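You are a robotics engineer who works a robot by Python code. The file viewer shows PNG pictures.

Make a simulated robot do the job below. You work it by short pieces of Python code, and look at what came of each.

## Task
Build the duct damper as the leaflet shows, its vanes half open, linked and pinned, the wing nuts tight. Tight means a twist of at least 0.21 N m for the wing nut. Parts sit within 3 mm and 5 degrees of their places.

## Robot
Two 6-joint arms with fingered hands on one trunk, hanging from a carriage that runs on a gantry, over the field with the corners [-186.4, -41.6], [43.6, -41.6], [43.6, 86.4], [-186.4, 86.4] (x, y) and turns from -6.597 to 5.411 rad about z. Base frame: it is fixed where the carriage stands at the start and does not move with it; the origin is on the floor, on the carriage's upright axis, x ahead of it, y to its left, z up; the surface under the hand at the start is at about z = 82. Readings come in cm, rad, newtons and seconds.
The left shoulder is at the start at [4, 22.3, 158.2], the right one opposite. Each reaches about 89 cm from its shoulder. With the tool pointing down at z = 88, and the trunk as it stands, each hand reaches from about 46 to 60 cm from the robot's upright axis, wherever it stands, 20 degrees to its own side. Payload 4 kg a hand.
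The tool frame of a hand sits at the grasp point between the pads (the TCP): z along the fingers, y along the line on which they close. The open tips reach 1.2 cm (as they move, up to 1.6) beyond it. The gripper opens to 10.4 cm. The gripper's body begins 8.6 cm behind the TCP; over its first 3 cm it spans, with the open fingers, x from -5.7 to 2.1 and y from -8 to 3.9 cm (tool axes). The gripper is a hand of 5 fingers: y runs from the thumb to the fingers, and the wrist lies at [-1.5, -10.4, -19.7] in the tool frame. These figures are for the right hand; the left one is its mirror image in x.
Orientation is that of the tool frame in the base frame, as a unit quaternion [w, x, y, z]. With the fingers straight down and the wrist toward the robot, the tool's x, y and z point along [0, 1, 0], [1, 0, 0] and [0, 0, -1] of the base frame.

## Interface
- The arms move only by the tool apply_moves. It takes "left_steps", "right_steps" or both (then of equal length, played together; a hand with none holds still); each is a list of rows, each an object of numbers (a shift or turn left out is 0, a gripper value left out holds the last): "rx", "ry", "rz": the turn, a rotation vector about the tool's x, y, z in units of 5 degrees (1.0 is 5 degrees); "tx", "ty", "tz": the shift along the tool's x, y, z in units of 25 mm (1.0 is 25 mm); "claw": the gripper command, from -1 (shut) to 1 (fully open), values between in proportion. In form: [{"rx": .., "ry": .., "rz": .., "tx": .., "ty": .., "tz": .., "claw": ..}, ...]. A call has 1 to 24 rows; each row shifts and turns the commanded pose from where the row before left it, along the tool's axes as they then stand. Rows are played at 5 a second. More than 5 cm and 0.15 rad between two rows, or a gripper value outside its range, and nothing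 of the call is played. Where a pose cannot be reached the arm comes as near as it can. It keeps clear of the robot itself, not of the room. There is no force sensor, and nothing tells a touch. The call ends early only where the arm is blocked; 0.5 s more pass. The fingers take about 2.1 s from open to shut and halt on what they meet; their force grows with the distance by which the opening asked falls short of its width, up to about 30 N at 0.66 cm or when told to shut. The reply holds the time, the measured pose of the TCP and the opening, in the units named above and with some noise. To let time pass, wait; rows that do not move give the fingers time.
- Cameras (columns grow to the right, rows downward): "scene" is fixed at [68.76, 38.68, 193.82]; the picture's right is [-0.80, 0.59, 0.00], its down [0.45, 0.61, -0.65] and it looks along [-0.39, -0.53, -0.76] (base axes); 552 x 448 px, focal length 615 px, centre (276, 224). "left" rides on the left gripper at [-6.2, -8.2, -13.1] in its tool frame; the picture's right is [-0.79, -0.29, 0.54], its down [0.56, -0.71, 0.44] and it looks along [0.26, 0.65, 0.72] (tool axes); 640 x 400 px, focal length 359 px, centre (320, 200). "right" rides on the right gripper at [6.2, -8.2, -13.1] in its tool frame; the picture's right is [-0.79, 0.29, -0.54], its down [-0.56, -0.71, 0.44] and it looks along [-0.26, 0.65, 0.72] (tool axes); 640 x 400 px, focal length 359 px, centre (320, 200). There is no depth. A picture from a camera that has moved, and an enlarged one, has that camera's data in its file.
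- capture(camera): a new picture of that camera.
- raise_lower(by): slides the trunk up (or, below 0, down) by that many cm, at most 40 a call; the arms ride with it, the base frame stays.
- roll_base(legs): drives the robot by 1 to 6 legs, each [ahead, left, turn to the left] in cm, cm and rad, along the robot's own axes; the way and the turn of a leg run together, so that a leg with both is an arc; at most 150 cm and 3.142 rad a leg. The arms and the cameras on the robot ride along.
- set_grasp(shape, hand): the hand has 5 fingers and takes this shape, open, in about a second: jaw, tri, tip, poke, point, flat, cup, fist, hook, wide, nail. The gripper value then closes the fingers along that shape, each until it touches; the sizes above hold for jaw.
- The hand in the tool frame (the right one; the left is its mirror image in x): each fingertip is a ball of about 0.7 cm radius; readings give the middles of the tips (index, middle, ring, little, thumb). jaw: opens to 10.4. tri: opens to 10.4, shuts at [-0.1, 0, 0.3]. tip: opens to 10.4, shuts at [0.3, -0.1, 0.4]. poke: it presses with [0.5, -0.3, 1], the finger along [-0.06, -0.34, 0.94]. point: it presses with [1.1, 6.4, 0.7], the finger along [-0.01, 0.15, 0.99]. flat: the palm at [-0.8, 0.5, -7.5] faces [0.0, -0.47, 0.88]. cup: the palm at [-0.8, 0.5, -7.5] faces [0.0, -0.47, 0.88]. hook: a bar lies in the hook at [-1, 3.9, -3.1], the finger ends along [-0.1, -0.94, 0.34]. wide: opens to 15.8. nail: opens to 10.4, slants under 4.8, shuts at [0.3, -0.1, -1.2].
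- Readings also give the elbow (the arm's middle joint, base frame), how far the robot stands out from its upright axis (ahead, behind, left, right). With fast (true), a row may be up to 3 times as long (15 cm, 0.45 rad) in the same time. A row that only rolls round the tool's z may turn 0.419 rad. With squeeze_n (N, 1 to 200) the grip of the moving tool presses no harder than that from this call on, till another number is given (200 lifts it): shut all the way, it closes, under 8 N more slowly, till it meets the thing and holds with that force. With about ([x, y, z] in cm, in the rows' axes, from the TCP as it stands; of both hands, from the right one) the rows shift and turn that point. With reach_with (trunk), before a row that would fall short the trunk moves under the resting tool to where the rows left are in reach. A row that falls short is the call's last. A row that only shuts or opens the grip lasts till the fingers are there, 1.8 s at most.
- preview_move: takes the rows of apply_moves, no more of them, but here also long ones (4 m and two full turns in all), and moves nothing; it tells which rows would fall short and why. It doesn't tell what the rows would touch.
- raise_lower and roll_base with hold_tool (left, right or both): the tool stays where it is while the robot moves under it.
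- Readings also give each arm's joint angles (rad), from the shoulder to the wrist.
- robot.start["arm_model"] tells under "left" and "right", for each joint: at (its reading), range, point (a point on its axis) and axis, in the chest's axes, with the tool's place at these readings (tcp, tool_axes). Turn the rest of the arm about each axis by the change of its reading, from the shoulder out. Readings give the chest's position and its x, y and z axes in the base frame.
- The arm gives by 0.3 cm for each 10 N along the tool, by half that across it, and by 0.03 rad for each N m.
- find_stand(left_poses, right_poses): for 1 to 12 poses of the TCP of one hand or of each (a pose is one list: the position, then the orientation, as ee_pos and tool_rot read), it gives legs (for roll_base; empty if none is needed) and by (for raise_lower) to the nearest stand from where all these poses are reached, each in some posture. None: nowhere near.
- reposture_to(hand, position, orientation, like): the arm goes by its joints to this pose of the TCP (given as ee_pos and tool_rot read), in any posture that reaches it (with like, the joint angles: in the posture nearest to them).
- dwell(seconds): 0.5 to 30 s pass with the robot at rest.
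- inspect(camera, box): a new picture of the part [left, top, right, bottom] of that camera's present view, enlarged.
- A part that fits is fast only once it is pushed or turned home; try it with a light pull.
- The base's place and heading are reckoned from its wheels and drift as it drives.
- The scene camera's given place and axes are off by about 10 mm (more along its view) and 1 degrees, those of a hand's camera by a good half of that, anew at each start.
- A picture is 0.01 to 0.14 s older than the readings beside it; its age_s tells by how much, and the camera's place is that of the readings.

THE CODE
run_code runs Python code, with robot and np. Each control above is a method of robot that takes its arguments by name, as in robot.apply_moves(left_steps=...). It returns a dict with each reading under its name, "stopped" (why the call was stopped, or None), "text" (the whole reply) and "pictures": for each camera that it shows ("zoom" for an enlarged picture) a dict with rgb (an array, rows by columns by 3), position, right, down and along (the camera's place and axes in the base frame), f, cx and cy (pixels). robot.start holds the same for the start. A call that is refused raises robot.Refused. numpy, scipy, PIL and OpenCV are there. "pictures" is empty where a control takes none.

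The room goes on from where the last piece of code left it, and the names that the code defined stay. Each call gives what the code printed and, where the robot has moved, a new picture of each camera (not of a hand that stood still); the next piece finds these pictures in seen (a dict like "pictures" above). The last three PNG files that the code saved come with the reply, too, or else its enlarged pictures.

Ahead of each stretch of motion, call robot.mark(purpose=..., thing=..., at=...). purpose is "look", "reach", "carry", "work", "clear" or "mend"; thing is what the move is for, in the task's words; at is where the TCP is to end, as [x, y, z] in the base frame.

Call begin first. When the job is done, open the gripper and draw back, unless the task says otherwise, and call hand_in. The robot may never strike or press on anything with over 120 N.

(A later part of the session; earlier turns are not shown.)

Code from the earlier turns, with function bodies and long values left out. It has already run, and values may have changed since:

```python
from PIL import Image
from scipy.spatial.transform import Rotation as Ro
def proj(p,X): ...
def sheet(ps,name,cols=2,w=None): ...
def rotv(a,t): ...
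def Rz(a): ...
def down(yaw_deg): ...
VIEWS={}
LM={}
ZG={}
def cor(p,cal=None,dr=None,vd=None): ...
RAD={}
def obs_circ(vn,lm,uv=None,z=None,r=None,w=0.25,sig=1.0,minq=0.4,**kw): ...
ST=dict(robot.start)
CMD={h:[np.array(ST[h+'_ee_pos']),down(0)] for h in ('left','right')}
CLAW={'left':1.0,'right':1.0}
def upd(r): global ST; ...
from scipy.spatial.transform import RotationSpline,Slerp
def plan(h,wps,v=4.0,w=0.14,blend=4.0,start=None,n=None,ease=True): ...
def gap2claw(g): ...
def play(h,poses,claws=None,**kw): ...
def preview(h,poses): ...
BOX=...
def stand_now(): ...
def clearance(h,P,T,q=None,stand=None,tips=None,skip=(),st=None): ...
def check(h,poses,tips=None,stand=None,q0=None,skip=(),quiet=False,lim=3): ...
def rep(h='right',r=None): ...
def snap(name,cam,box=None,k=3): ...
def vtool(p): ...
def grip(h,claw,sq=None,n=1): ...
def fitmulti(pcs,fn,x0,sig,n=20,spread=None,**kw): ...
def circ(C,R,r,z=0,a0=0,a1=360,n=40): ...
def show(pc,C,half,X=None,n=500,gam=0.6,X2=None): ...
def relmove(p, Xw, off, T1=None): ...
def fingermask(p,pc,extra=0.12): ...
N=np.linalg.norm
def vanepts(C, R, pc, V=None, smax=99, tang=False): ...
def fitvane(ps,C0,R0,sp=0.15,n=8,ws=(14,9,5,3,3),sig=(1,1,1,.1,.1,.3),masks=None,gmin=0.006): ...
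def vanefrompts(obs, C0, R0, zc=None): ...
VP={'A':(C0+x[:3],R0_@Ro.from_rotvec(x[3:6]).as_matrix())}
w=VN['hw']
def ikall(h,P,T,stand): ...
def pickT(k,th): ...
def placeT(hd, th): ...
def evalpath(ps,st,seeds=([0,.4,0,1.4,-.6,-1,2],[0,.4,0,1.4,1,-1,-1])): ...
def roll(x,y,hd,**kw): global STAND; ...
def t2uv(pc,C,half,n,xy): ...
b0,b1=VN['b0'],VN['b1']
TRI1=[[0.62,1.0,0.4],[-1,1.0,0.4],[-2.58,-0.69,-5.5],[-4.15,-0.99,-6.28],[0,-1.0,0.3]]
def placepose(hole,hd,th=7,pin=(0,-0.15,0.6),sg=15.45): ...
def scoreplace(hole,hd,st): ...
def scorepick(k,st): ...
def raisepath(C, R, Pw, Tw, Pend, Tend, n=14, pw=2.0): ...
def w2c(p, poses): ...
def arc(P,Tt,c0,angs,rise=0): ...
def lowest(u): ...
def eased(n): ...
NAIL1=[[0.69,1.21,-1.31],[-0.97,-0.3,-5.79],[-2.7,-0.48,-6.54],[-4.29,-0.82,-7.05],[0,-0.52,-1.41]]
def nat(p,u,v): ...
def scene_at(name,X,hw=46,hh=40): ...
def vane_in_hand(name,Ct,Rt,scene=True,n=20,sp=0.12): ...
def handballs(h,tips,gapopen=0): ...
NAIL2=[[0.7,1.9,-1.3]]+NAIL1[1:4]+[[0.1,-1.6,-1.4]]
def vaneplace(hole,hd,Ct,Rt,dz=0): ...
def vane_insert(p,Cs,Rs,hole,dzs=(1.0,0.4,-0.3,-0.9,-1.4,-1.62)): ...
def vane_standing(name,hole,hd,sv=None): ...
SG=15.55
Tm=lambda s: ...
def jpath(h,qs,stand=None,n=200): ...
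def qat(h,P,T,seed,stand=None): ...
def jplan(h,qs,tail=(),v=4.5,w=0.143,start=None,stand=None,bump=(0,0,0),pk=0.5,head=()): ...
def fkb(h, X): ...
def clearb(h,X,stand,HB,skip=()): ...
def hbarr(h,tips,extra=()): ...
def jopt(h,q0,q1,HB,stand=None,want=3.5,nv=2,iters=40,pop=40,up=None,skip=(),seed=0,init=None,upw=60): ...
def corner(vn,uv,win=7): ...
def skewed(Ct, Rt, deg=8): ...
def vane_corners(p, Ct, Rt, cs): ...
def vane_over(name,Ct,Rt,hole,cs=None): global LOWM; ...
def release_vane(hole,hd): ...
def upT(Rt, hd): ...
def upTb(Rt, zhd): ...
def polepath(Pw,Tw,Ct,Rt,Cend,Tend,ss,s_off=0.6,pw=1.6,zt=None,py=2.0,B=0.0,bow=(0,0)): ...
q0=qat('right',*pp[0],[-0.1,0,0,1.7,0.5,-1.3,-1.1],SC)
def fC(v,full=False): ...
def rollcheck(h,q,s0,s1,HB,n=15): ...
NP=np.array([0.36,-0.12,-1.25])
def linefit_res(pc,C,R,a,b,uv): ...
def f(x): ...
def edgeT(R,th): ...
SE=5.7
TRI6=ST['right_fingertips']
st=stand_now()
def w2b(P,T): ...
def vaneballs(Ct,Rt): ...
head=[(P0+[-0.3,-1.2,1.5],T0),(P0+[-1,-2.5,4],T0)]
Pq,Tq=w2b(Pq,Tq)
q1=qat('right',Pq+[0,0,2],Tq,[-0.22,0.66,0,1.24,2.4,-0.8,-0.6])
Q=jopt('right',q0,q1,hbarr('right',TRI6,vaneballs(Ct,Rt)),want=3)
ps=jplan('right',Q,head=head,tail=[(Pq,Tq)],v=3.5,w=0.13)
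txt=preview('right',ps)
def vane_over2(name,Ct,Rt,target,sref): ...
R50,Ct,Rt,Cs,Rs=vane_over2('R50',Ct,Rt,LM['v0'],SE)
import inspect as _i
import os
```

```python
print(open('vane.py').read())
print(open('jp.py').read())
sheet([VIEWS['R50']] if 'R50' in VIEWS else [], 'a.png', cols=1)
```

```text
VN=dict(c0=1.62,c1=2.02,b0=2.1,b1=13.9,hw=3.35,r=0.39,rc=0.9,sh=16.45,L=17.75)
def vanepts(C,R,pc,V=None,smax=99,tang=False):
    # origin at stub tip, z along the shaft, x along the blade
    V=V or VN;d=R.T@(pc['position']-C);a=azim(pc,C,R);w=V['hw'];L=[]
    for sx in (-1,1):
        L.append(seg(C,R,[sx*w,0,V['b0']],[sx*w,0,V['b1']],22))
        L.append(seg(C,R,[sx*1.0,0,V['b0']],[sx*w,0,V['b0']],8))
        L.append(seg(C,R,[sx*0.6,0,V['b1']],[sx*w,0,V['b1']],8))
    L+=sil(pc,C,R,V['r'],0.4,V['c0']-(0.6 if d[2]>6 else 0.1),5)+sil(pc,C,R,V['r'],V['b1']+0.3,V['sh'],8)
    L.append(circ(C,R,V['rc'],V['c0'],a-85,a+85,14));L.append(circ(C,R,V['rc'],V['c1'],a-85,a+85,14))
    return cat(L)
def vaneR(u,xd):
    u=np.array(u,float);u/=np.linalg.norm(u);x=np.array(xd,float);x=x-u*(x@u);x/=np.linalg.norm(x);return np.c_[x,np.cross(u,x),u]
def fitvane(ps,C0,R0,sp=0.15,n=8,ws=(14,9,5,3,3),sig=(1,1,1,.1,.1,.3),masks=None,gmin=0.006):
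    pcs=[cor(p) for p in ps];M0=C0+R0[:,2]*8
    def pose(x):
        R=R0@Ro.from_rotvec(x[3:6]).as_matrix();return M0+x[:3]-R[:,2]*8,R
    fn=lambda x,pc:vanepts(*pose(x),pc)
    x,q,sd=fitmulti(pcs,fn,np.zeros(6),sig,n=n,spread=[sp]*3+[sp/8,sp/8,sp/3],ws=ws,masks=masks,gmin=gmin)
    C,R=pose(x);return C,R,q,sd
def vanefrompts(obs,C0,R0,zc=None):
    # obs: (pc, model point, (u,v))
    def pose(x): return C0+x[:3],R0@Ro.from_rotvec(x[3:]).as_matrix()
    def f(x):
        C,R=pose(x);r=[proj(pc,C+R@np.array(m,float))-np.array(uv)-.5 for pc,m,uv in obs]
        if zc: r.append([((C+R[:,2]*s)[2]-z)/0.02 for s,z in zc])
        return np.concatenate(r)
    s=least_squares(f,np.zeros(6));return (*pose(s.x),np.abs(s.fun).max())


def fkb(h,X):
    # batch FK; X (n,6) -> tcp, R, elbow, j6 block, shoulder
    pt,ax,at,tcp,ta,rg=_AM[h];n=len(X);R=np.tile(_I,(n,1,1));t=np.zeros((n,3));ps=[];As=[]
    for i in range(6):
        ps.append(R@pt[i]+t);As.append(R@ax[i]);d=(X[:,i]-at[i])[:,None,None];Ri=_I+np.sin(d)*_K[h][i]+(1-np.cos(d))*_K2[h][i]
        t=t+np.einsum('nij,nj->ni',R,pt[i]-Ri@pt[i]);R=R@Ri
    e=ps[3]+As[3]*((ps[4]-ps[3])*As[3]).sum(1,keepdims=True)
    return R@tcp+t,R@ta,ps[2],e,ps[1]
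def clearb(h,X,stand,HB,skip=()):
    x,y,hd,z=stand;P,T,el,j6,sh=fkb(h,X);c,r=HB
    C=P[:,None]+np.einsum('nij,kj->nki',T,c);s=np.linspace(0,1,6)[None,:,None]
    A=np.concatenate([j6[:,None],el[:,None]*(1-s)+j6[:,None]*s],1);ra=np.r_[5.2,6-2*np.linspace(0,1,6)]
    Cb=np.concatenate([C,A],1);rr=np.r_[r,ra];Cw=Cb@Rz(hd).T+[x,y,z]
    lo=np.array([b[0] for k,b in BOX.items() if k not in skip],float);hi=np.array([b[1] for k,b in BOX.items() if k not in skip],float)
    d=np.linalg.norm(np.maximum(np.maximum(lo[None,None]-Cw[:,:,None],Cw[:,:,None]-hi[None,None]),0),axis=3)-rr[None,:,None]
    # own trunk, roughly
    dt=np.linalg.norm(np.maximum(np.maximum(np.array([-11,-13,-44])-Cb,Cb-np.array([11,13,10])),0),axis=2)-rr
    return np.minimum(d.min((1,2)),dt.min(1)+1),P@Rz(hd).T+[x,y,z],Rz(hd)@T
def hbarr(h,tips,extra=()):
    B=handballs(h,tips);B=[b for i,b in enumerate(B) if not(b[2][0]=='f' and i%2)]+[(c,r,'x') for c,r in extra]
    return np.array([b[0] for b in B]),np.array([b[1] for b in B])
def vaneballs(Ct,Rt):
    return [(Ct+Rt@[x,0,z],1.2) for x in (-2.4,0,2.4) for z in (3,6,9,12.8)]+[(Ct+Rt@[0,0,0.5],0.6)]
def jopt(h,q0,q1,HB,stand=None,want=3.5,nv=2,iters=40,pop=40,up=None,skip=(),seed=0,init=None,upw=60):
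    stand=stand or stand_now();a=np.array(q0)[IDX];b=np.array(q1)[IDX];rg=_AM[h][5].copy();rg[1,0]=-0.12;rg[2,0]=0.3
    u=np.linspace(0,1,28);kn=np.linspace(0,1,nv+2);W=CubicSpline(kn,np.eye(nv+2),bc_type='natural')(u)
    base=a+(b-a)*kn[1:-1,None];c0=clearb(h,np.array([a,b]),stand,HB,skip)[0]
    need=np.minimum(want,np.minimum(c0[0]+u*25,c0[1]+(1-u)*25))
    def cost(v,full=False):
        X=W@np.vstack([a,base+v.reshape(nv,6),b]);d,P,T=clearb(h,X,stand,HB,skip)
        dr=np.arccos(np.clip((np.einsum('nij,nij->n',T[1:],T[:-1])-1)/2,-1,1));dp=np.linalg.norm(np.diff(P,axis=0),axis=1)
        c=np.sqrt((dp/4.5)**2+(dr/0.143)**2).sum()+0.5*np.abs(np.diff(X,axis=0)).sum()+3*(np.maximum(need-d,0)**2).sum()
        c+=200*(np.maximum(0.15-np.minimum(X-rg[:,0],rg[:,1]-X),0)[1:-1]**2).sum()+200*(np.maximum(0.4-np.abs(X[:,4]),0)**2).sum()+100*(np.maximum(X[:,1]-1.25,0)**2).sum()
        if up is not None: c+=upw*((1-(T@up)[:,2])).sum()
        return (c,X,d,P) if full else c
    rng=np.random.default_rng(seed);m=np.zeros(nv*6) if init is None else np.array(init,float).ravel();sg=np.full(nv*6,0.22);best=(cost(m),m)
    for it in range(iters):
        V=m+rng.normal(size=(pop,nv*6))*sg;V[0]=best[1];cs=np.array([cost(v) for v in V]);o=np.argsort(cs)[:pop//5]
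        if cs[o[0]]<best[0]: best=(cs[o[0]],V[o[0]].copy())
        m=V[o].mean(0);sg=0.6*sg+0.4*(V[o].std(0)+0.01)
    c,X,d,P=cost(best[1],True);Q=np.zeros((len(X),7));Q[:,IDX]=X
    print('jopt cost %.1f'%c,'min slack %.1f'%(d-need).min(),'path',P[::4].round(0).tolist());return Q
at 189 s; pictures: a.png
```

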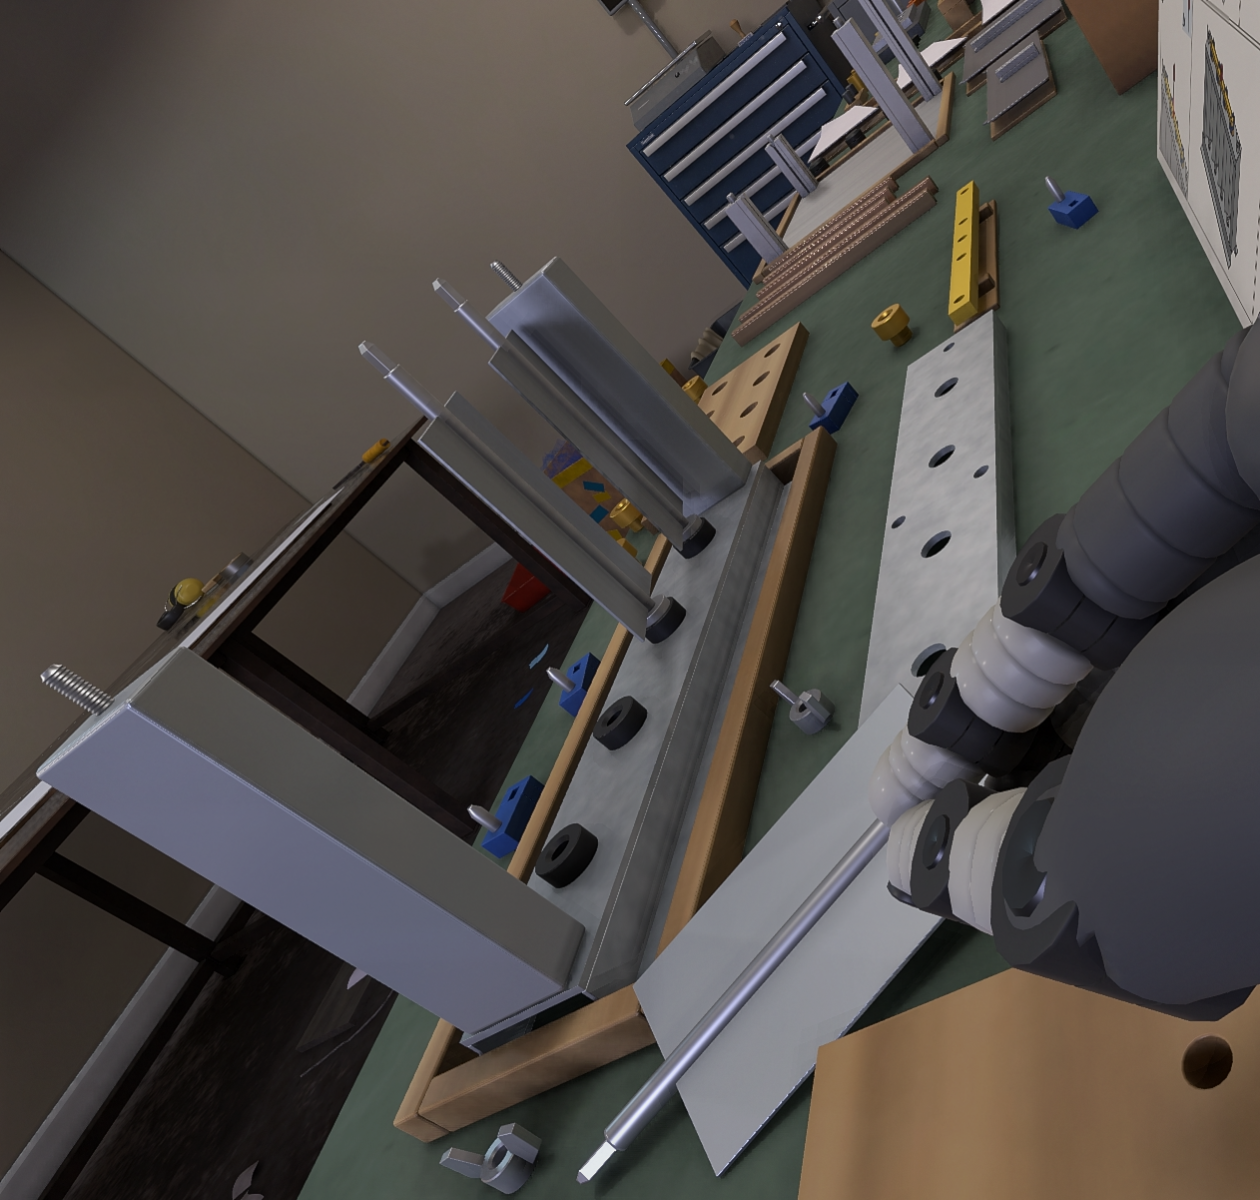

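```python
import linecache
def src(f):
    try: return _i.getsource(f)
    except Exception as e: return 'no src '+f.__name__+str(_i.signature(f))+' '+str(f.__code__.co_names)
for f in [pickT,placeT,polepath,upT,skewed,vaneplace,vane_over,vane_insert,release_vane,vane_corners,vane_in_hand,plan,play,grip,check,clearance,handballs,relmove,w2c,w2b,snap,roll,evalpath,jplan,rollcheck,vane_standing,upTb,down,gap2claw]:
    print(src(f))
print({k:np.round(v,1).tolist() for k,v in BOX.items()})
print({k:(v[0].round(2),v[1][:,2].round(3),v[1][:,0].round(3)) for k,v in VP.items()})
```

```text
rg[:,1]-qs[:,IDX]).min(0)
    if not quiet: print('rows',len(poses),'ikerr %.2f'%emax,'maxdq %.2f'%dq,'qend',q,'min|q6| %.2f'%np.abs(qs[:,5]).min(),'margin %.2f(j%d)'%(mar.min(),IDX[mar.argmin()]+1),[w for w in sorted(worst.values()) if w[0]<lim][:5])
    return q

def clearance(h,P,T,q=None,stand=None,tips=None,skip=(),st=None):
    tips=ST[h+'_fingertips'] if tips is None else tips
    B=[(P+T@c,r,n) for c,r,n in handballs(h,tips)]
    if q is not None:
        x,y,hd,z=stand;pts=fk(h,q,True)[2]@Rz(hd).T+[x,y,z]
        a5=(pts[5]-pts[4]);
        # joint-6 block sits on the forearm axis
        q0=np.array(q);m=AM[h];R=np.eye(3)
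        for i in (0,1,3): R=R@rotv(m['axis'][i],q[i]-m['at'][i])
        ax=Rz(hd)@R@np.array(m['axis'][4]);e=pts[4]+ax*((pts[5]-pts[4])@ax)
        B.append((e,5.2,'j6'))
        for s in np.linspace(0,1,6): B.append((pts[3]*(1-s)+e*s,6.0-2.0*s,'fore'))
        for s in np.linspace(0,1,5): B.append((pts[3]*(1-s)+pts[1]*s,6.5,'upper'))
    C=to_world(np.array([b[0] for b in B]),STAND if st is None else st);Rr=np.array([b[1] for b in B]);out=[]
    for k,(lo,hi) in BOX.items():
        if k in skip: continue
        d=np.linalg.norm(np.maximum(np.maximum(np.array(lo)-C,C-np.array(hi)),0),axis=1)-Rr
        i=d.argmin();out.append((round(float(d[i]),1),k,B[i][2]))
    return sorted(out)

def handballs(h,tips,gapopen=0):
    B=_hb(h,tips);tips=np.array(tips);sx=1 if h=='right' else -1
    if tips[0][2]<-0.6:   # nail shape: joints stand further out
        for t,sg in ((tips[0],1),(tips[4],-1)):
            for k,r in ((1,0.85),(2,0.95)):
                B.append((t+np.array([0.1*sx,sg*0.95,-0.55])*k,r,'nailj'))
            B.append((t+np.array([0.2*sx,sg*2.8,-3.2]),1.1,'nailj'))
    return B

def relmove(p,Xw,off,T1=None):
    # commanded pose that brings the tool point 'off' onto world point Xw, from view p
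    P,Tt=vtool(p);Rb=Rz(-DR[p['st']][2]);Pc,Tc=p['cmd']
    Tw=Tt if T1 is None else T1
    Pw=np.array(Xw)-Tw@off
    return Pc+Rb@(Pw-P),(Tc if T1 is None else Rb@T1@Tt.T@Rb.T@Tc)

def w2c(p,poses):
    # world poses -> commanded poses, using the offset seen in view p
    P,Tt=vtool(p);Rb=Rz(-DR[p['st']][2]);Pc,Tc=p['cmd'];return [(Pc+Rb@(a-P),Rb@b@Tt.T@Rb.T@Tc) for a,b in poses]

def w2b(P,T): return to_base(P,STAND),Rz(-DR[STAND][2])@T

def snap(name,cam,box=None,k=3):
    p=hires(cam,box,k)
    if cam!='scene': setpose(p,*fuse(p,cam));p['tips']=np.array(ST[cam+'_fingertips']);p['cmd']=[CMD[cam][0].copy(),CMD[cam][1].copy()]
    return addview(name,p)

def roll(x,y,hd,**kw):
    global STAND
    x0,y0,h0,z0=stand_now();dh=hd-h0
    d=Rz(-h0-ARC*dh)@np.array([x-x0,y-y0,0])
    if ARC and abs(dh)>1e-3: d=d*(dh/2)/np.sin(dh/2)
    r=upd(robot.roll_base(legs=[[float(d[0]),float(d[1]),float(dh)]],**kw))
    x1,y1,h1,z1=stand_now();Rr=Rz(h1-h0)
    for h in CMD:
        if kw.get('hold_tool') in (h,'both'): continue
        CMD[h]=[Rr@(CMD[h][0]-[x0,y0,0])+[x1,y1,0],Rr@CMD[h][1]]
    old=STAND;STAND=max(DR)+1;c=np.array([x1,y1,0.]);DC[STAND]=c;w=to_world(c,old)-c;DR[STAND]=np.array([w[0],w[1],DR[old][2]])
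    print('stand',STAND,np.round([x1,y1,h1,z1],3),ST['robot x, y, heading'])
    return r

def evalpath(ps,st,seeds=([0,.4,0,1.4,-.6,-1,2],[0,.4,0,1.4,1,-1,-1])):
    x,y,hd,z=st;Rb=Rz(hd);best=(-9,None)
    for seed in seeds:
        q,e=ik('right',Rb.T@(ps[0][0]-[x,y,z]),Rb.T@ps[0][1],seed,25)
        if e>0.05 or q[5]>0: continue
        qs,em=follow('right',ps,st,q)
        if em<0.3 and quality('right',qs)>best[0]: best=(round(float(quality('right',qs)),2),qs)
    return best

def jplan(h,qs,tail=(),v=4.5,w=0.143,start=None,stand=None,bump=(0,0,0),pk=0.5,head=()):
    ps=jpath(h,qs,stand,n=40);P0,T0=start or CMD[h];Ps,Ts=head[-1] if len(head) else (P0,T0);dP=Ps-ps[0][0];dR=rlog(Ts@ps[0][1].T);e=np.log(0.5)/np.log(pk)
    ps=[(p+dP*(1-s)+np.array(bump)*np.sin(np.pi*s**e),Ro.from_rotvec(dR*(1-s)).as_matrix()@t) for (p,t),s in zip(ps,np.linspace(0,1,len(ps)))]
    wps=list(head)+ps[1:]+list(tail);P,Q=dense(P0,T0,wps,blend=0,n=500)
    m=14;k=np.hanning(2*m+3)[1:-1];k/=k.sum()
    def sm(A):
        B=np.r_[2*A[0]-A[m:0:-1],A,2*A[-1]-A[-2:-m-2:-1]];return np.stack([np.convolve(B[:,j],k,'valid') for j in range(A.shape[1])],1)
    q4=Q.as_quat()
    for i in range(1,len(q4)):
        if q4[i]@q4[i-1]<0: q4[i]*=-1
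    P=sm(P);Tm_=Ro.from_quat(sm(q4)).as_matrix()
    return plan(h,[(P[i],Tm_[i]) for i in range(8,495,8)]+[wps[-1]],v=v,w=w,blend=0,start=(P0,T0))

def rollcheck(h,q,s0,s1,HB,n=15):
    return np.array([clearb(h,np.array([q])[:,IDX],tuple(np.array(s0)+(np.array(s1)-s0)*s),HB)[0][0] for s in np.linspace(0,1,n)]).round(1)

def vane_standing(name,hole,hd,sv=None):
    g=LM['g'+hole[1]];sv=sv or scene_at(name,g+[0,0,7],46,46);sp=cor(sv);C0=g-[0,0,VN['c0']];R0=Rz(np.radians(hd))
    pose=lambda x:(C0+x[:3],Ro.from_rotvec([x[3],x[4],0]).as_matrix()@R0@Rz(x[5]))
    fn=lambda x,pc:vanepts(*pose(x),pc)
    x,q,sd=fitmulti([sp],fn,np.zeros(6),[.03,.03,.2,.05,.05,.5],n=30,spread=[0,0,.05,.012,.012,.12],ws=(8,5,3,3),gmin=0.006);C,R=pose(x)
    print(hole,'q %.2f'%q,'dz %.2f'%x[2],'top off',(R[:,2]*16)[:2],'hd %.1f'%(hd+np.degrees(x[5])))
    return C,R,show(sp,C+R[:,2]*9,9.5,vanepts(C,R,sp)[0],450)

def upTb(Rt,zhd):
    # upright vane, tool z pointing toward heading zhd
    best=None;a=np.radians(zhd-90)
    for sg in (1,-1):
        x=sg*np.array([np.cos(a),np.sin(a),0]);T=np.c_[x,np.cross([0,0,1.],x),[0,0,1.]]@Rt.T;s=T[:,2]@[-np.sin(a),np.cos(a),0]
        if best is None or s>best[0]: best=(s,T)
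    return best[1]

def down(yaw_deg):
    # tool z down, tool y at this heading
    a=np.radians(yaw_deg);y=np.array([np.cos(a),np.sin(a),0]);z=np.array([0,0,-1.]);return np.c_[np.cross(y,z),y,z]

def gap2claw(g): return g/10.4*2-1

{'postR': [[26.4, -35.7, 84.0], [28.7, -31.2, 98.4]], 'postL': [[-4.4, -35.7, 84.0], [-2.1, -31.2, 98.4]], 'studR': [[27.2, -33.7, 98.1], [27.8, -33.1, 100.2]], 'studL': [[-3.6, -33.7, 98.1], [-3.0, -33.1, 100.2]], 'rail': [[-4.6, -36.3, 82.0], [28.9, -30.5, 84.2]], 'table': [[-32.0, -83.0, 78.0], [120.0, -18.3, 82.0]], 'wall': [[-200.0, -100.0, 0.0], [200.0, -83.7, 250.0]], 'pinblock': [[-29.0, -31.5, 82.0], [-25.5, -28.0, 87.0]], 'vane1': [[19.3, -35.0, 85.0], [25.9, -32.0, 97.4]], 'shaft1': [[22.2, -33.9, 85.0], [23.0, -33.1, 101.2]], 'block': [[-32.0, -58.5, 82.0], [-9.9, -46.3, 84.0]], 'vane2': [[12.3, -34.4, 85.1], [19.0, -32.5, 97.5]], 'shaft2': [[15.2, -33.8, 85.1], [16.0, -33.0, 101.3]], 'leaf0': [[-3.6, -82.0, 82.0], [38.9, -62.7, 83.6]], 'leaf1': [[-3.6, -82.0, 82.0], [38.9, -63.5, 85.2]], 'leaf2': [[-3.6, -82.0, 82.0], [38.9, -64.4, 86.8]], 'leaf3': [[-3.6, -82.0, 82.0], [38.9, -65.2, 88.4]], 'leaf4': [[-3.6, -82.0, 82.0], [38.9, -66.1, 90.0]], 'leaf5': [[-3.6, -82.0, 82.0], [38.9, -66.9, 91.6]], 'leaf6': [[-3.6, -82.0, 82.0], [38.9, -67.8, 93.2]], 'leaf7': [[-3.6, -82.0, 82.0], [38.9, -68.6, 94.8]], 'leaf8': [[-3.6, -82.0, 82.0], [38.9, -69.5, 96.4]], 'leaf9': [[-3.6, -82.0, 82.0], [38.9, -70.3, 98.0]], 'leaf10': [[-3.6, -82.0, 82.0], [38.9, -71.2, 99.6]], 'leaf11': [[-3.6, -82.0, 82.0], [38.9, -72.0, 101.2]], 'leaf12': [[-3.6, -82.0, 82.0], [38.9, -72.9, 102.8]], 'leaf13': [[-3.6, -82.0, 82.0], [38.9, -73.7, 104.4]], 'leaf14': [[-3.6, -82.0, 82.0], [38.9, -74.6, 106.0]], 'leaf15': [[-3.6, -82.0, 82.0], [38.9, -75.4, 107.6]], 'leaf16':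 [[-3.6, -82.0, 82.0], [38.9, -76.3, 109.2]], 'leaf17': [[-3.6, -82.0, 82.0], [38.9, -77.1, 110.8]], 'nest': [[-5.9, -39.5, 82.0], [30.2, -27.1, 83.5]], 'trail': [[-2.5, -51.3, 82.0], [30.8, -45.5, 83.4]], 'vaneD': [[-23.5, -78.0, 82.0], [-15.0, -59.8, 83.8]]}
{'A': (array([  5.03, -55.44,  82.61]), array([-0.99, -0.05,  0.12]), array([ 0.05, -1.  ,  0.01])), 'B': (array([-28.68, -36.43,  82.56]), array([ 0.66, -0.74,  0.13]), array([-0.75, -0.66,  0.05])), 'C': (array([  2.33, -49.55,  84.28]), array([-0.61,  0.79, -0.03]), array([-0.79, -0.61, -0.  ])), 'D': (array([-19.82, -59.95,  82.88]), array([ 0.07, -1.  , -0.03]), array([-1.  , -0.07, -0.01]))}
at 189 s; pictures: none, as the robot has not moved
```

```python
pR=VIEWS['R50'];pS=VIEWS['S51'];pcR=cor(pR);pcS=cor(pS)
print(pS['rgb'].shape,pR['rgb'].shape)
C0,R0=VP['C']
print(R0.round(2))
sgn=1 if R0[:2,0]@np.array([1,1])>0 else -1   # +sgn*x is the side toward the frame
obs=[(pcR,[0,0,17.75],(584,1176)),(pcR,[sgn*w,0,b1],(637,988)),(pcR,[-sgn*w,0,b1],(720,1175)),(pcR,[sgn*w,0,b0],(900,683)),
     (pcS,[0,0,0],(108*pS['rgb'].shape[1]/552,83*pS['rgb'].shape[1]/552))]
C,R,e=vanefrompts(obs[:4],C0,R0);print(C,R[:,2],R[:,0],e)
print(proj(pcS,C))
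Image.fromarray(pS['rgb']).save('b.png')
C,R,q,sd=fitvane([pR,pS],C,R,sp=0.05,n=6,masks=[fingermask(pR,pcR),None],ws=(8,5,3,3));print(C,R[:,2],R[:,0],q,sd)
sheet([show(pcR,C+R[:,2]*10,10,vanepts(C,R,pcR)[0],550),show(pcS,C+R[:,2]*8,10,vanepts(C,R,pcS)[0],550)],'a.png')
```

```text
(340, 540, 3) (1200, 1260, 3)
[[-0.79 -0.02 -0.61]
 [-0.61  0.02  0.79]
 [-0.    1.   -0.03]]
[ -1.31 -52.28  84.23] [-0.48  0.87 -0.11] [-0.84 -0.49 -0.24] 2.001449405109156
[107.38  86.01]
[ -1.4  -52.34  84.33] [-0.49  0.87 -0.1 ] [-0.83 -0.49 -0.25] 0.6615384615384615 [0.02 0.01 0.01 0.   0.   0.  ]
at 189 s; pictures: b.png, a.png
```

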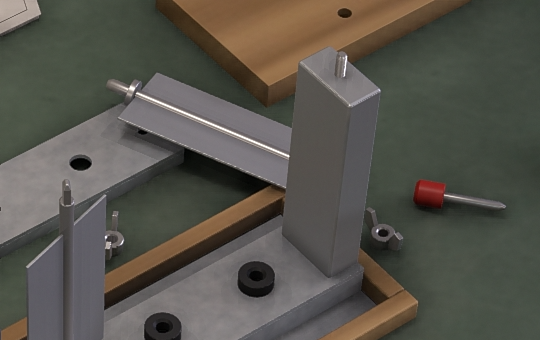

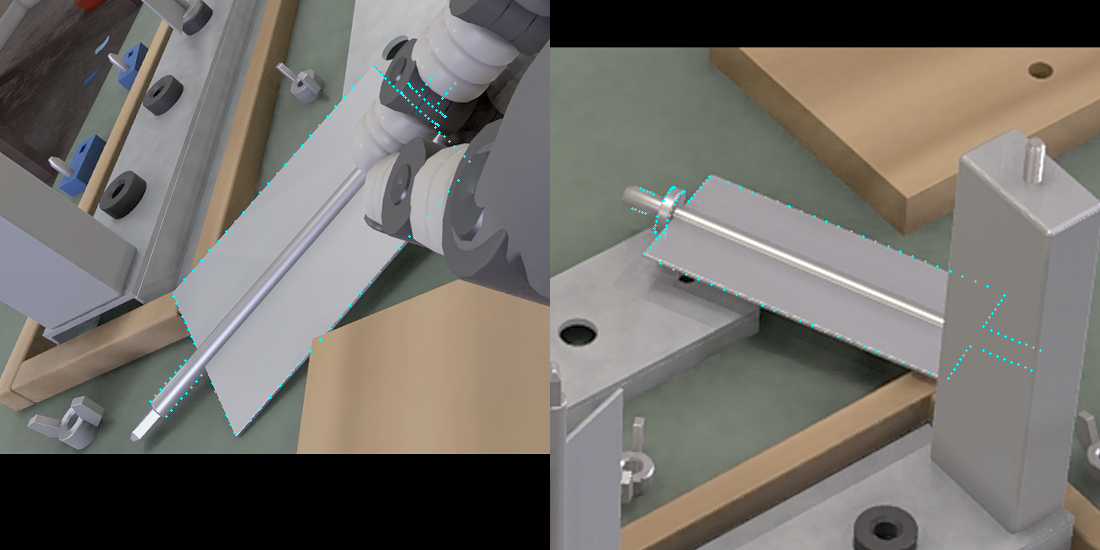

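```python
VP['C']=(C.copy(),R.copy())
for k,v in VIEWS.items():
    if v['cam']=='right' and 'tips' in v: print(k,v['rgb'].shape[:2],v['P'].round(1),v['T'][:,2].round(2),v['tips'][[0,1,4]].round(2).tolist())
print(NAIL1,NAIL2,TRI1)
```

```text
R0 (1600, 1600) [ 35.8 -44.2 114.4] [ 0. -0. -1.] [[1.02, 5.82, 0.29], [-1.01, 5.82, 0.47], [0.11, -5.84, 0.23]]
R1 (1480, 1680) [ 35.8 -44.1 103.4] [-0. -0. -1.] [[1.02, 5.82, 0.29], [-1.01, 5.82, 0.47], [0.05, -6.01, 0.22]]
R2 (1520, 1680) [ 34.9 -44.9  91.1] [ 0. -0. -1.] [[0.77, 2.69, 0.37], [-1.06, 2.57, 0.42], [-0.03, -2.75, 0.36]]
R3 (1020, 1200) [ 34.8 -45.2  84.1] [ 0. -0. -1.] [[0.82, 2.35, 0.4], [-0.98, 2.25, 0.38], [-0.01, -2.42, 0.32]]
R4 (800, 680) [ 34.8 -45.2  84. ] [ 0. -0. -1.] [[0.63, 1.15, 0.39], [-0.96, 1.43, 0.42], [-0.06, -1.64, 0.3]]
R5 (1000, 1640) [  8.7 -33.3  88.1] [ 0.  0. -1.] [[0.56, 1.22, 0.35], [-0.96, 1.43, 0.42], [-0.01, -1.62, 0.22]]
R6 (528, 636) [  8.2 -33.3  85.6] [ 0.  0. -1.] [[0.71, 1.17, 0.23], [-0.96, 1.43, 0.42], [-0.01, -1.62, 0.22]]
R7 (1000, 1640) [  8.5 -33.6  89.9] [ 0.  0. -1.] [[0.91, 2.32, 0.41], [-0.94, 2.43, 0.44], [0.02, -2.54, 0.27]]
R8 (900, 1200) [ 24.1 -56.6  88. ] [ 0.  0. -1.] [[0.91, 2.32, 0.41], [-0.94, 2.43, 0.44], [0.02, -2.54, 0.27]]
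R9 (480, 640) [  1.3 -33.3  87.6] [ 0.  0. -1.] [[0.62, 1.11, 0.34], [-0.98, 1.44, 0.46], [-0.02, -1.36, 0.2]]
R9b (720, 720) [  1.3 -33.3  87.6] [ 0.  0. -1.] [[0.62, 1.11, 0.34], [-0.98, 1.44, 0.46], [-0.02, -1.36, 0.2]]
R10 (528, 636) [  1.2 -33.5  85.5] [ 0.  0. -1.] [[0.62, 1.11, 0.34], [-0.98, 1.44, 0.46], [-0.02, -1.36, 0.2]]
R11 (1080, 1200) [ 52.7 -40.4  88.2] [ 0. -0. -1.] [[0.77, 2.36, 0.35], [-1.0, 2.4, 0.39], [-0.02, -2.64, 0.28]]
R12 (480, 640) [ 15.3 -32.9  87.5] [-0. -0. -1.] [[0.62, 1.09, 0.39], [-0.94, 1.41, 0.42], [-0.01, -1.6, 0.33]]
R12b (450, 1200) [ 15.3 -32.9  87.5] [-0. -0. -1.] [[0.62, 1.09, 0.39], [-0.94, 1.41, 0.42], [-0.01, -1.6, 0.33]]
R13 (528, 636) [ 15.4 -33.2  85.4] [-0. -0. -1.] [[0.63, 1.22, 0.37], [-0.96, 1.47, 0.37], [-0.01, -1.6, 0.33]]
R14 (1080, 1200) [ 36.5 -35.2  87.6] [-0.  0. -1.] [[0.81, 2.32, 0.39], [-0.98, 2.29, 0.3], [-0.02, -2.4, 0.29]]
R15 (528, 636) [ 36.5 -35.2  94. ] [-0.  0. -1.] [[0.67, 1.36, 0.46], [-0.99, 1.44, 0.3], [-0.03, -1.54, 0.22]]
R15b (1200, 1960) [ 36.5 -35.2  94. ] [-0.  0. -1.] [[0.67, 1.36, 0.46], [-0.99, 1.44, 0.3], [-0.03, -1.54, 0.22]]
R16 (480, 640) [ 22.7 -33.2  87.7] [-0. -0. -1.] [[0.67, 1.36, 0.46], [-0.99, 1.44, 0.3], [-0.03, -1.54, 0.22]]
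R17 (528, 636) [ 22.8 -33.3  85.4] [-0.  0. -1.] [[0.67, 1.36, 0.46], [-0.99, 1.44, 0.3], [-0.03, -1.54, 0.22]]
R18 (1400, 1700) [ 30.4 -44.1 105.8] [-0.19  0.47 -0.86] [[1.12, 5.7, 0.29], [-1.03, -0.34, -4.5], [0.07, -5.76, 0.21]]
R19 (1560, 1880) [-18.7 -48.2 105.8] [-0.26  0.43 -0.86] [[1.12, 5.7, 0.29], [-1.05, -0.45, -4.71], [0.01, -5.92, 0.1]]
R20 (1200, 1740) [-18.3 -48.1  87.4] [-0.26  0.43 -0.86] [[0.68, 1.93, 0.37], [-1.05, -0.45, -4.71], [0.05, -2.25, 0.26]]
R21 (750, 1200) [-18.4 -48.2  85. ] [-0.2   0.41 -0.89] [[0.61, 0.59, 0.1], [-0.97, -0.37, -5.35], [0.02, -0.06, -0.17]]
R22 (660, 840) [-18.4 -48.2  85. ] [-0.2   0.41 -0.89] [[0.61, 0.59, 0.1], [-0.97, -0.37, -5.35], [0.02, -0.06, -0.17]]
R23 (1200, 1260) [-18.3 -47.9  88.3] [-0.    0.01 -1.  ] [[0.97, 5.45, 0.36], [-1.01, 5.39, 0.38], [-0.02, -5.83, 0.22]]
R24 (600, 640) [-18.5 -47.7  85.2] [ 0.  0. -1.] [[0.72, 1.67, 0.34], [-0.96, 1.72, 0.34], [0.02, -1.71, 0.29]]
R25 (840, 1200) [-18.6 -47.7  85.2] [ 0. -0. -1.] [[0.64, 0.63, 0.51], [-1.03, 0.67, 0.32], [-0.05, -1.11, 0.31]]
R26 (1200, 1200) [-19.5 -46.5  92.3] [ 0.28 -0.34 -0.9 ] [[0.59, 0.54, 0.32], [-1.03, 0.32, 0.02], [0.1, -0.41, 0.15]]
R27 (960, 1200) [-18.  -48.1  86.8] [ 0.  0. -1.] [[0.71, 1.26, -1.3], [-0.95, -0.4, -4.75], [0.16, -1.77, -1.38]]
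R27b (600, 560) [-18.  -48.1  86.8] [ 0.  0. -1.] [[0.71, 1.26, -1.3], [-0.95, -0.4, -4.75], [0.16, -1.77, -1.38]]
R28 (960, 1260) [-18.  -47.8  83.4] [-0. -0. -1.] [[0.7, 1.51, -1.2], [-0.98, -0.47, -4.73], [0.16, -1.15, -1.32]]
R29 (1080, 1260) [-18.  -47.8  83.4] [-0.01 -0.   -1.  ] [[0.66, 1.43, -1.15], [-0.98, -0.47, -4.73], [0.11, -0.57, -1.36]]
R30 (1080, 1260) [-18.  -47.8  85.2] [ 0.07 -0.09 -0.99] [[0.69, 1.21, -1.31], [-0.97, -0.3, -5.79], [0.1, -0.49, -1.41]]
R31 (1080, 1260) [-18.  -47.8  85.1] [ 0.07 -0.09 -0.99] [[0.69, 1.21, -1.31], [-0.97, -0.3, -5.79], [-0.01, -0.52, -1.41]]
R31b (510, 636) [-18.  -47.8  85.1] [ 0.07 -0.09 -0.99] [[0.69, 1.21, -1.31], [-0.97, -0.3, -5.79], [-0.01, -0.52, -1.41]]
R32 (1080, 1260) [-19.6 -46.3  94.9] [ 0.51 -0.59 -0.63] [[0.73, 1.15, -1.23], [-0.97, -0.3, -5.79], [-0.01, -0.52, -1.41]]
R33 (1140, 1260) [-20.3 -43.6 105.3] [ 0.59 -0.8  -0.13] [[0.7, 1.11, -1.3], [-0.97, -0.3, -5.79], [0.13, -0.52, -1.46]]
R34 (1140, 1260) [ -4.5 -15.  105. ] [ 0.51 -0.85 -0.13] [[0.7, 1.11, -1.3], [-0.97, -0.3, -5.79], [0.13, -0.52, -1.46]]
R35 (1200, 1260) [ 21.6 -34.3 102.4] [ 0.38 -0.92 -0.14] [[0.71, 1.18, -1.24], [-0.97, -0.3, -5.79], [-0.04, -0.39, -1.43]]
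R36 (1200, 1260) [ 22.9 -34.3  99.2] [ 0.38 -0.92 -0.12] [[0.71, 1.18, -1.24], [-0.97, -0.3, -5.79], [-0.06, -0.46, -1.3]]
R37 (1400, 1320) [ 20.3 -29.6 101.1] [ 0.38 -0.92 -0.12] [[0.71, 1.56, -1.15], [-0.9, -0.41, -4.68], [0.02, -1.73, -1.3]]
R38 (1200, 1560) [-11.  -56.2  86.8] [-0.    0.01 -1.  ] [[0.71, 1.56, -1.15], [-0.9, -0.41, -4.68], [0.02, -1.73, -1.3]]
R39 (1140, 1260) [-10.9 -56.4  83.5] [ 0.   -0.01 -1.  ] [[0.72, 0.83, -1.23], [-0.9, -0.41, -4.68], [-0.03, -1.2, -1.38]]
R40 (1140, 1260) [ -5.8 -55.5 102.4] [ 0.09 -0.99 -0.12] [[0.55, 0.54, -1.22], [-1.04, -0.13, -5.96], [0.03, -1.04, -1.32]]
R41 (600, 636) [ -5.8 -55.5 102.4] [ 0.09 -0.99 -0.12] [[0.55, 0.54, -1.22], [-1.04, -0.13, -5.96], [0.03, -1.04, -1.32]]
R42 (1200, 1260) [ 15.9 -33.9 102.6] [ 0.29 -0.94 -0.17] [[0.55, 0.54, -1.22], [-1.04, -0.13, -5.96], [0.03, -1.04, -1.32]]
R43 (1200, 1260) [ 16.1 -34.1  99.7] [ 0.29 -0.94 -0.16] [[0.55, 0.54, -1.22], [-1.04, -0.13, -5.96], [0.03, -1.04, -1.32]]
R44 (1050, 1080) [ 14.6 -29.7 101.7] [ 0.29 -0.94 -0.16] [[0.71, 1.57, -1.14], [-1.03, -0.27, -4.72], [0.15, -1.78, -1.36]]
R45 (1200, 1260) [-12.1 -40.5  85.2] [ 0.  0. -1.] [[0.71, 1.57, -1.14], [-1.03, -0.27, -4.72], [-0.03, -1.81, -1.27]]
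R46 (880, 880) [-12.3 -40.6  81.4] [ 0.  0. -1.] [[0.78, 0.8, -1.19], [-1.03, -0.27, -4.72], [0.14, -1.15, -1.33]]
R47 (720, 1320) [  0.6 -47.  103.8] [0.19 0.98 0.12] [[0.64, 0.22, -1.29], [-1.02, -0.22, -5.91], [0.09, -0.71, -1.35]]
R48 (1200, 1560) [ -0.9 -45.   88.4] [ 0.22 -0.3  -0.93] [[1.05, 4.68, 0.43], [-0.99, 4.7, 0.45], [0.0, -4.77, 0.33]]
R49 (1140, 1260) [ -1.1 -45.1  83.9] [ 0.22 -0.29 -0.93] [[0.85, 3.39, 0.35], [-1.01, 3.67, 0.41], [0.0, -4.15, 0.28]]
R50 (1200, 1260) [-13.2 -55.6  91.2] [ 0.31  0.89 -0.32] [[0.54, 0.44, 0.38], [-1.02, 0.23, 0.32], [-0.06, -0.33, 0.2]]
[[0.69, 1.21, -1.31], [-0.97, -0.3, -5.79], [-2.7, -0.48, -6.54], [-4.29, -0.82, -7.05], [0, -0.52, -1.41]] [[0.7, 1.9, -1.3], [-0.97, -0.3, -5.79], [-2.7, -0.48, -6.54], [-4.29, -0.82, -7.05], [0.1, -1.6, -1.4]] [[0.62, 1.0, 0.4], [-1, 1.0, 0.4], [-2.58, -0.69, -5.5], [-4.15, -0.99, -6.28], [0, -1.0, 0.3]]
at 189 s; pictures: none, as the robot has not moved
```

```python
ims=[]
for k in ['R27b','R29','R31b','R33','R35','R37','R39','R41','R46']:
    p=VIEWS[k];pc=cor(p);P,Tt=vtool(p)
    ims.append(show(pc,P+Tt@NP,3.0,None,420,gam=0.6))
sheet(ims,'a.png',cols=3)
```

```text
at 189 s; pictures: a.png
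```

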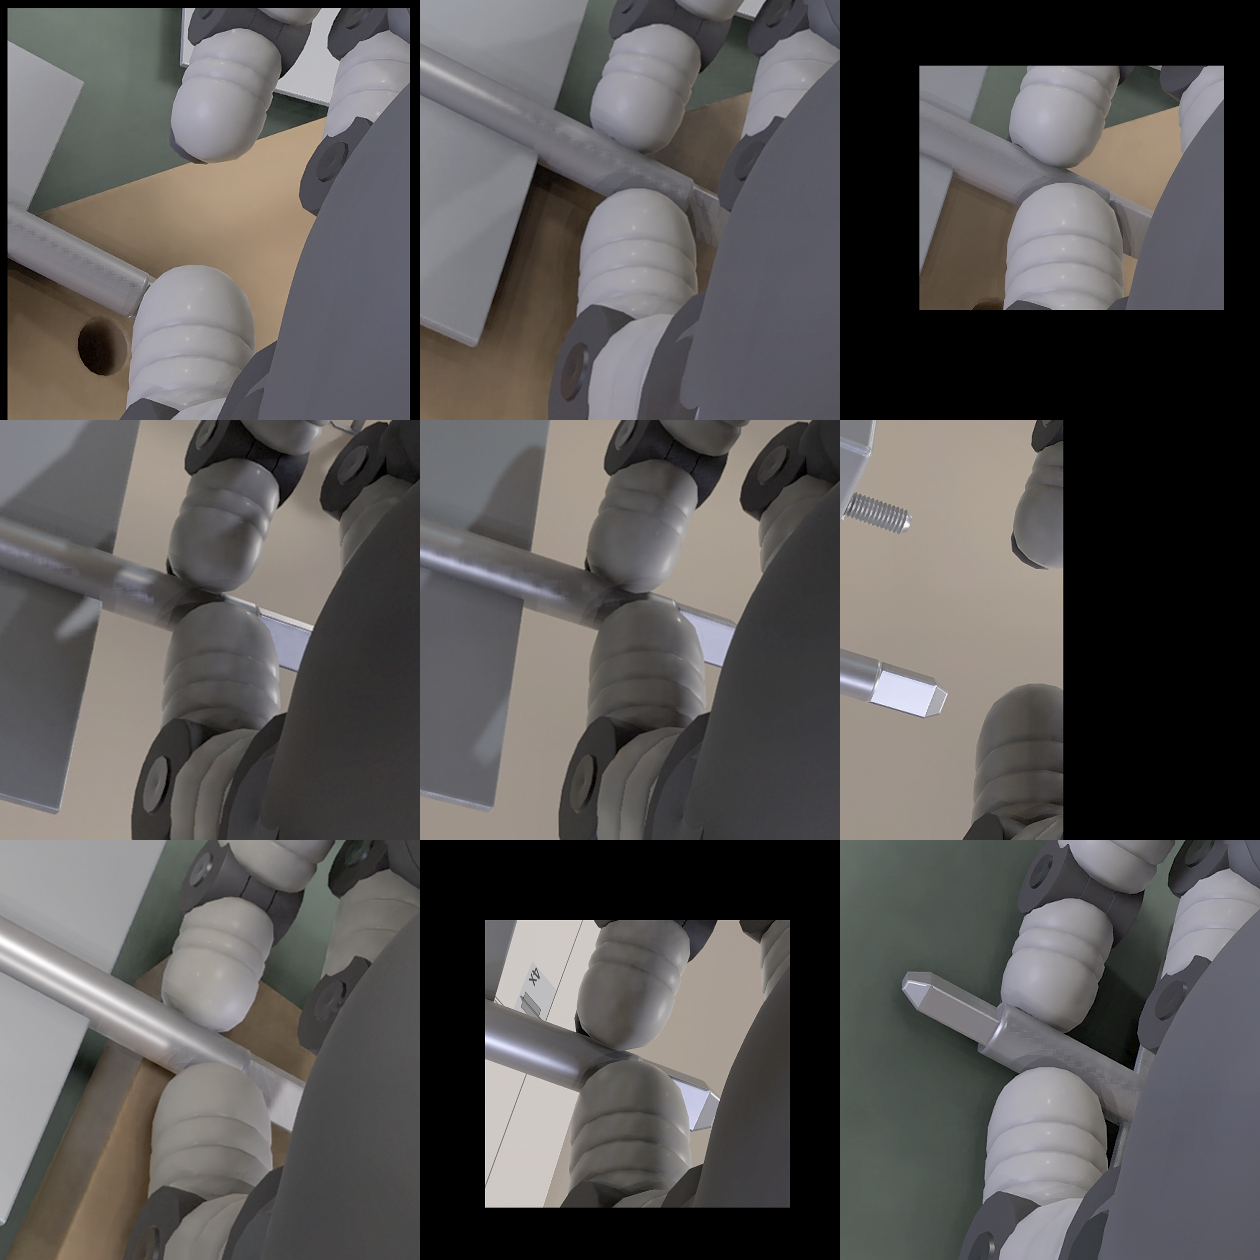

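```python
print(SG,NP,{k:LM[k].round(2) for k in ['t0','t1','t2','t3','t4','t5','t6'] if k in LM})
C,R=VP['C'];u=R[:,2]
def pickC(roll,skew,s,up):
    x=u.copy();n=np.array([0,0,1.])-x*x[2];n/=N(n);z=-n;y=np.cross(z,x);T=np.c_[x,y,z]
    T=T@rotv([1,0,0],-np.radians(roll))@rotv([0,0,1],np.radians(skew))
    return C+u*s-T[:,2]*up-T@NP,T
NO=[[0.71,1.45,-1.2],[-0.97,-0.3,-4.75],[-2.6,-0.6,-5.6],[-4.2,-0.9,-6.3],[0.1,-1.68,-1.35]]
for rl in (8,11,14):
    Pw,Tw=pickC(rl,7,15.2,0.28);Pb,Tb=w2b(Pw,Tw)
    print(rl,Pw,Tw[:,2],Tw[:,1],'tips z',[(Pw+Tw@np.array(NO[i]))[2].round(2) for i in (0,4)])
    print(ikall('right',Pb,Tb,stand_now()))
    print(clearance('right',Pb,Tb,tips=NO)[:5])
print(ST['right_joint angles'],stand_now())
```

```text
15.55 [ 0.36 -0.12 -1.25] {'t0': array([ 29.54, -48.41,  83.33]), 't1': array([ 24.63, -48.42,  83.33]), 't2': array([ 17.63, -48.42,  83.32]), 't3': array([ 10.63, -48.42,  83.33]), 't4': array([  3.63, -48.41,  83.33]), 't5': array([ 14.12, -50.52,  83.33]), 't6': array([ 14.11, -46.32,  83.33])}
8 [ -8.37 -39.44  81.86] [ 0.17 -0.02 -0.98] [0.91 0.39 0.15] tips z [np.float64(83.2), np.float64(82.93)]
[array([-0.14, -0.09,  0.  ,  1.62,  0.29, -0.75, -0.65]), array([-0.13,  0.19,  0.  ,  1.41, -2.44,  0.58,  2.32])]
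[(0.1, 'nest', 'nailj'), (0.2, 'table', 'tip4'), (0.6, 'postL', 'nailj'), (0.8, 'rail', 'nailj'), (3.8, 'block', 'f3')]
11 [ -8.32 -39.42  81.87] [ 0.22  0.   -0.98] [0.9  0.39 0.2 ] tips z [np.float64(83.28), np.float64(82.84)]
[array([-0.15, -0.07,  0.  ,  1.62,  0.36, -0.7 , -0.69]), array([-0.14,  0.19,  0.  ,  1.38, -2.31,  0.52,  2.19])]
[(0.1, 'table', 'tip4'), (0.2, 'nest', 'nailj'), (0.8, 'postL', 'nailj'), (1.0, 'rail', 'nailj'), (3.7, 'block', 'f3')]
14 [ -8.28 -39.39  81.88] [ 0.26  0.03 -0.97] [0.89 0.39 0.25] tips z [np.float64(83.36), np.float64(82.76)]
[array([-0.17, -0.05,  0.  ,  1.63,  0.45, -0.65, -0.75]), array([-0.16,  0.18,  0.  ,  1.34, -2.15,  0.46,  2.03])]
[(0.0, 'table', 'tip4'), (0.3, 'nest', 'nailj'), (1.0, 'postL', 'nailj'), (1.1, 'rail', 'nailj'), (3.6, 'block', 'tip3')]
[-0.232, 0.717, 0.0, 1.314, 2.416, -0.761, -0.552] (-51.97, -17.99, np.float64(-0.04531430392787265), 142.35)
at 189 s; pictures: none, as the robot has not moved
```

```python
def hingepath(Pw,Tw,C,R,yaw_tot,Cend,ths=None,th_y0=38,th_off=66,K=None,Tend=None,n=60):
    # rigid hinge about the collar's rim; returns world poses and the elevations
    u=R[:,2];nv=np.array([0,0,1.])-u*u[2];nv/=N(nv);K=C+1.59*u-0.9*nv if K is None else K
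    ax=np.cross(u,[0,0,1.]);ax/=N(ax);e0=np.degrees(np.arcsin(u[2]));out=[]
    E=np.linspace(e0,90,n) if ths is None else ths
    for e in E:
        k=np.clip((e-th_y0)/(90-th_y0),0,1);Q=Rz(np.radians(yaw_tot)*k**1.6)@rotv(ax,np.radians(e-e0))
        c=K+Q@(C-K);k2=np.clip((e-th_off)/(90-th_off),0,1)
        if k2>0:
            Qe=Rz(np.radians(yaw_tot))@rotv(ax,np.radians(90-e0));ce=K+Qe@(C-K);d=Cend-ce
            c=c+np.r_[d[:2]*k2**2.5,d[2]*k2**1.5]
        out.append((c+Q@(Pw-C),Q@Tw))
    return out,E
Pw,Tw=pickC(11,7,15.2,0.28)
Ct,Rt=Tw.T@(C-Pw),Tw.T@R
ps,E=hingepath(Pw,Tw,C,R,-30,np.array([-0.3,-50.5,85.8]))
Te=ps[-1][1];print('end hd',np.degrees(np.arctan2(Te[1,2],Te[0,2])),Te[:,2],ps[-1][0],'blade hd',np.degrees(np.arctan2(*(Te@Rt)[[1,0],0])))
Pb,Tb=w2b(Pw,Tw);qp=qat('right',Pb,Tb,[-0.15,-0.07,0,1.62,0.36,-0.7,-0.69])
q1=check('right',[w2b(*p) for p in ps],tips=NAIL1,q0=qp,lim=5)
for zh in (60,70,80):
    T3=upTb(Rt,zh);P3=LM['g3']+[0,0,1.5]-T3@Ct
    pl=plan('right',[w2b(P3,T3),w2b(P3-[0,0,3.2],T3)],start=w2b(*ps[-1]))
    print(zh,np.degrees(np.arctan2(T3[1,2],T3[0,2])));check('right',pl,tips=NAIL1,q0=q1,lim=4)
hov=w2b(Pw-Tw[:,2]*3.2,Tw);qh=qat('right',*hov,qp);print(qh)
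pl=plan('right',[hov]);check('right',pl,tips=NAIL2,lim=4)
```

```text
end hd 78.19046235203628 [0.2  0.98 0.  ] [ -0.03 -49.57 100.63] blade hd 164.62407206600525
rows 60 ikerr 0.00 maxdq 0.04 qend [ 0.15  0.55  0.    1.23  2.14 -0.94 -0.03] min|q6| 0.70 margin 0.33(j2) [(0.4, 'nest', 'nailj', 0), (0.4, 'table', 'tip4', 0), (1.0, 'postL', 'nailj', 0), (1.2, 'rail', 'nailj', 0), (3.7, 'block', 'f3', 0)]
60 63.56639028603104
rows 7 ikerr 0.00 maxdq 0.17 qend [ 0.21  0.07  0.    1.3   1.61 -0.53  0.09] min|q6| 0.53 margin 0.46(j2) [(1.6, 'vane2', 'nailj', 6), (3.3, 'postL', 'thumb', 6), (3.9, 'shaft2', 'nailj', 5)]
70 73.56639028603104
rows 7 ikerr 0.00 maxdq 0.12 qend [ 0.3   0.12  0.    1.15  1.7  -0.73  0.01] min|q6| 0.72 margin 0.52(j2) [(1.1, 'vane2', 'nailj', 6), (3.3, 'shaft2', 'nailj', 5)]
80 83.56639028603104
rows 7 ikerr 0.00 maxdq 0.14 qend [ 0.44  0.16  0.    0.94  1.76 -0.95 -0.08] min|q6| 0.92 margin 0.56(j2) [(0.6, 'vane2', 'nailj', 6), (2.8, 'shaft2', 'nailj', 5)]
[-0.19 -0.08  0.    1.75  0.32 -0.79 -0.65]
rows 12 ikerr 0.00 maxdq 0.25 qend [-0.19 -0.08  0.    1.75  0.32 -0.79 -0.65] min|q6| 0.60 margin 0.32(j2) [(0.9, 'postL', 'nailj', 11), (2.9, 'nest', 'tip0', 11), (3.0, 'block', 'f3', 0), (3.3, 'table', 'tip4', 11), (3.4, 'rail', 'nailj', 11)]
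at 189 s; pictures: none, as the robot has not moved
```

```python
robot.mark(purpose='mend',thing='vane',at=[round(float(a),1) for a in Pb])
r=upd(robot.set_grasp(shape='nail',hand='right'));CLAW['right']=1.0
P0,T0=CMD['right']
mid=(0.5*(P0+hov[0])+[-2.5,-1,2.5],Slerp([0,1],Ro.from_matrix([T0,hov[1]]))(0.65).as_matrix())
pl=plan('right',[mid,hov],blend=5);check('right',pl,tips=NAIL2,lim=4);check('right',pl[:4],lim=4)
txt=preview('right',pl);print(txt[:400])
if 'fall short' not in txt or 'No row' in txt or 'no row' in txt:
    cl=[gap2claw(g) for g in np.interp(np.arange(len(pl)),[0,7],[9,1.8])]
    play('right',pl,cl);rep()
    p=snap('R52','right',[0,0,420,400],3);pc=cor(p)
    C2,R2,q,sd=fitvane([p,VIEWS['S51']],C,R,sp=0.08,n=6,masks=[fingermask(p,pc),None],ws=(10,6,3,3));print(C2,R2[:,2],R2[:,0],q)
    Image.fromarray(show(pc,C2+R2[:,2]*15,7,vanepts(C2,R2,pc)[0],700)).save('a.png')
```

```text
rows 12 ikerr 0.01 maxdq 0.26 qend [-0.19 -0.08  0.    1.75  0.32 -0.79 -0.65] min|q6| 0.55 margin 0.32(j2) [(0.9, 'postL', 'nailj', 11), (2.9, 'nest', 'tip0', 11), (3.3, 'table', 'tip4', 11), (3.4, 'block', 'f3', 0), (3.4, 'rail', 'nailj', 11)]
rows 4 ikerr 0.01 maxdq 0.24 qend [-0.33  0.69  0.    1.69  1.79 -0.55 -0.38] min|q6| 0.55 margin 0.52(j5) [(3.5, 'block', 'f3', 0), (3.7, 'vaneD', 'f3', 0)]
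every row is in reach
right fingertips at the last pose, as now bent (base frame): [[-4.0, -36.1, 86.1], [-10.0, -40.5, 89.8], [-9.7, -42.1, 90.7], [-9.6, -43.7, 91.5], [-14.1, -41.6, 83.9]]
right t 192.4 P [ -8.81 -39.29  85.25] dP [0.13 0.1  0.25] dR [-0.09 -0.13 -0.14] gap 1.85 q [-0.19 -0.09  0.    1.76  0.31 -0.79 -0.65]
[ -1.52 -52.47  84.23] [-0.47  0.88 -0.1 ] [-0.84 -0.48 -0.25] 0.4115384615384615
at 192 s; pictures: scene, right, a.png
```

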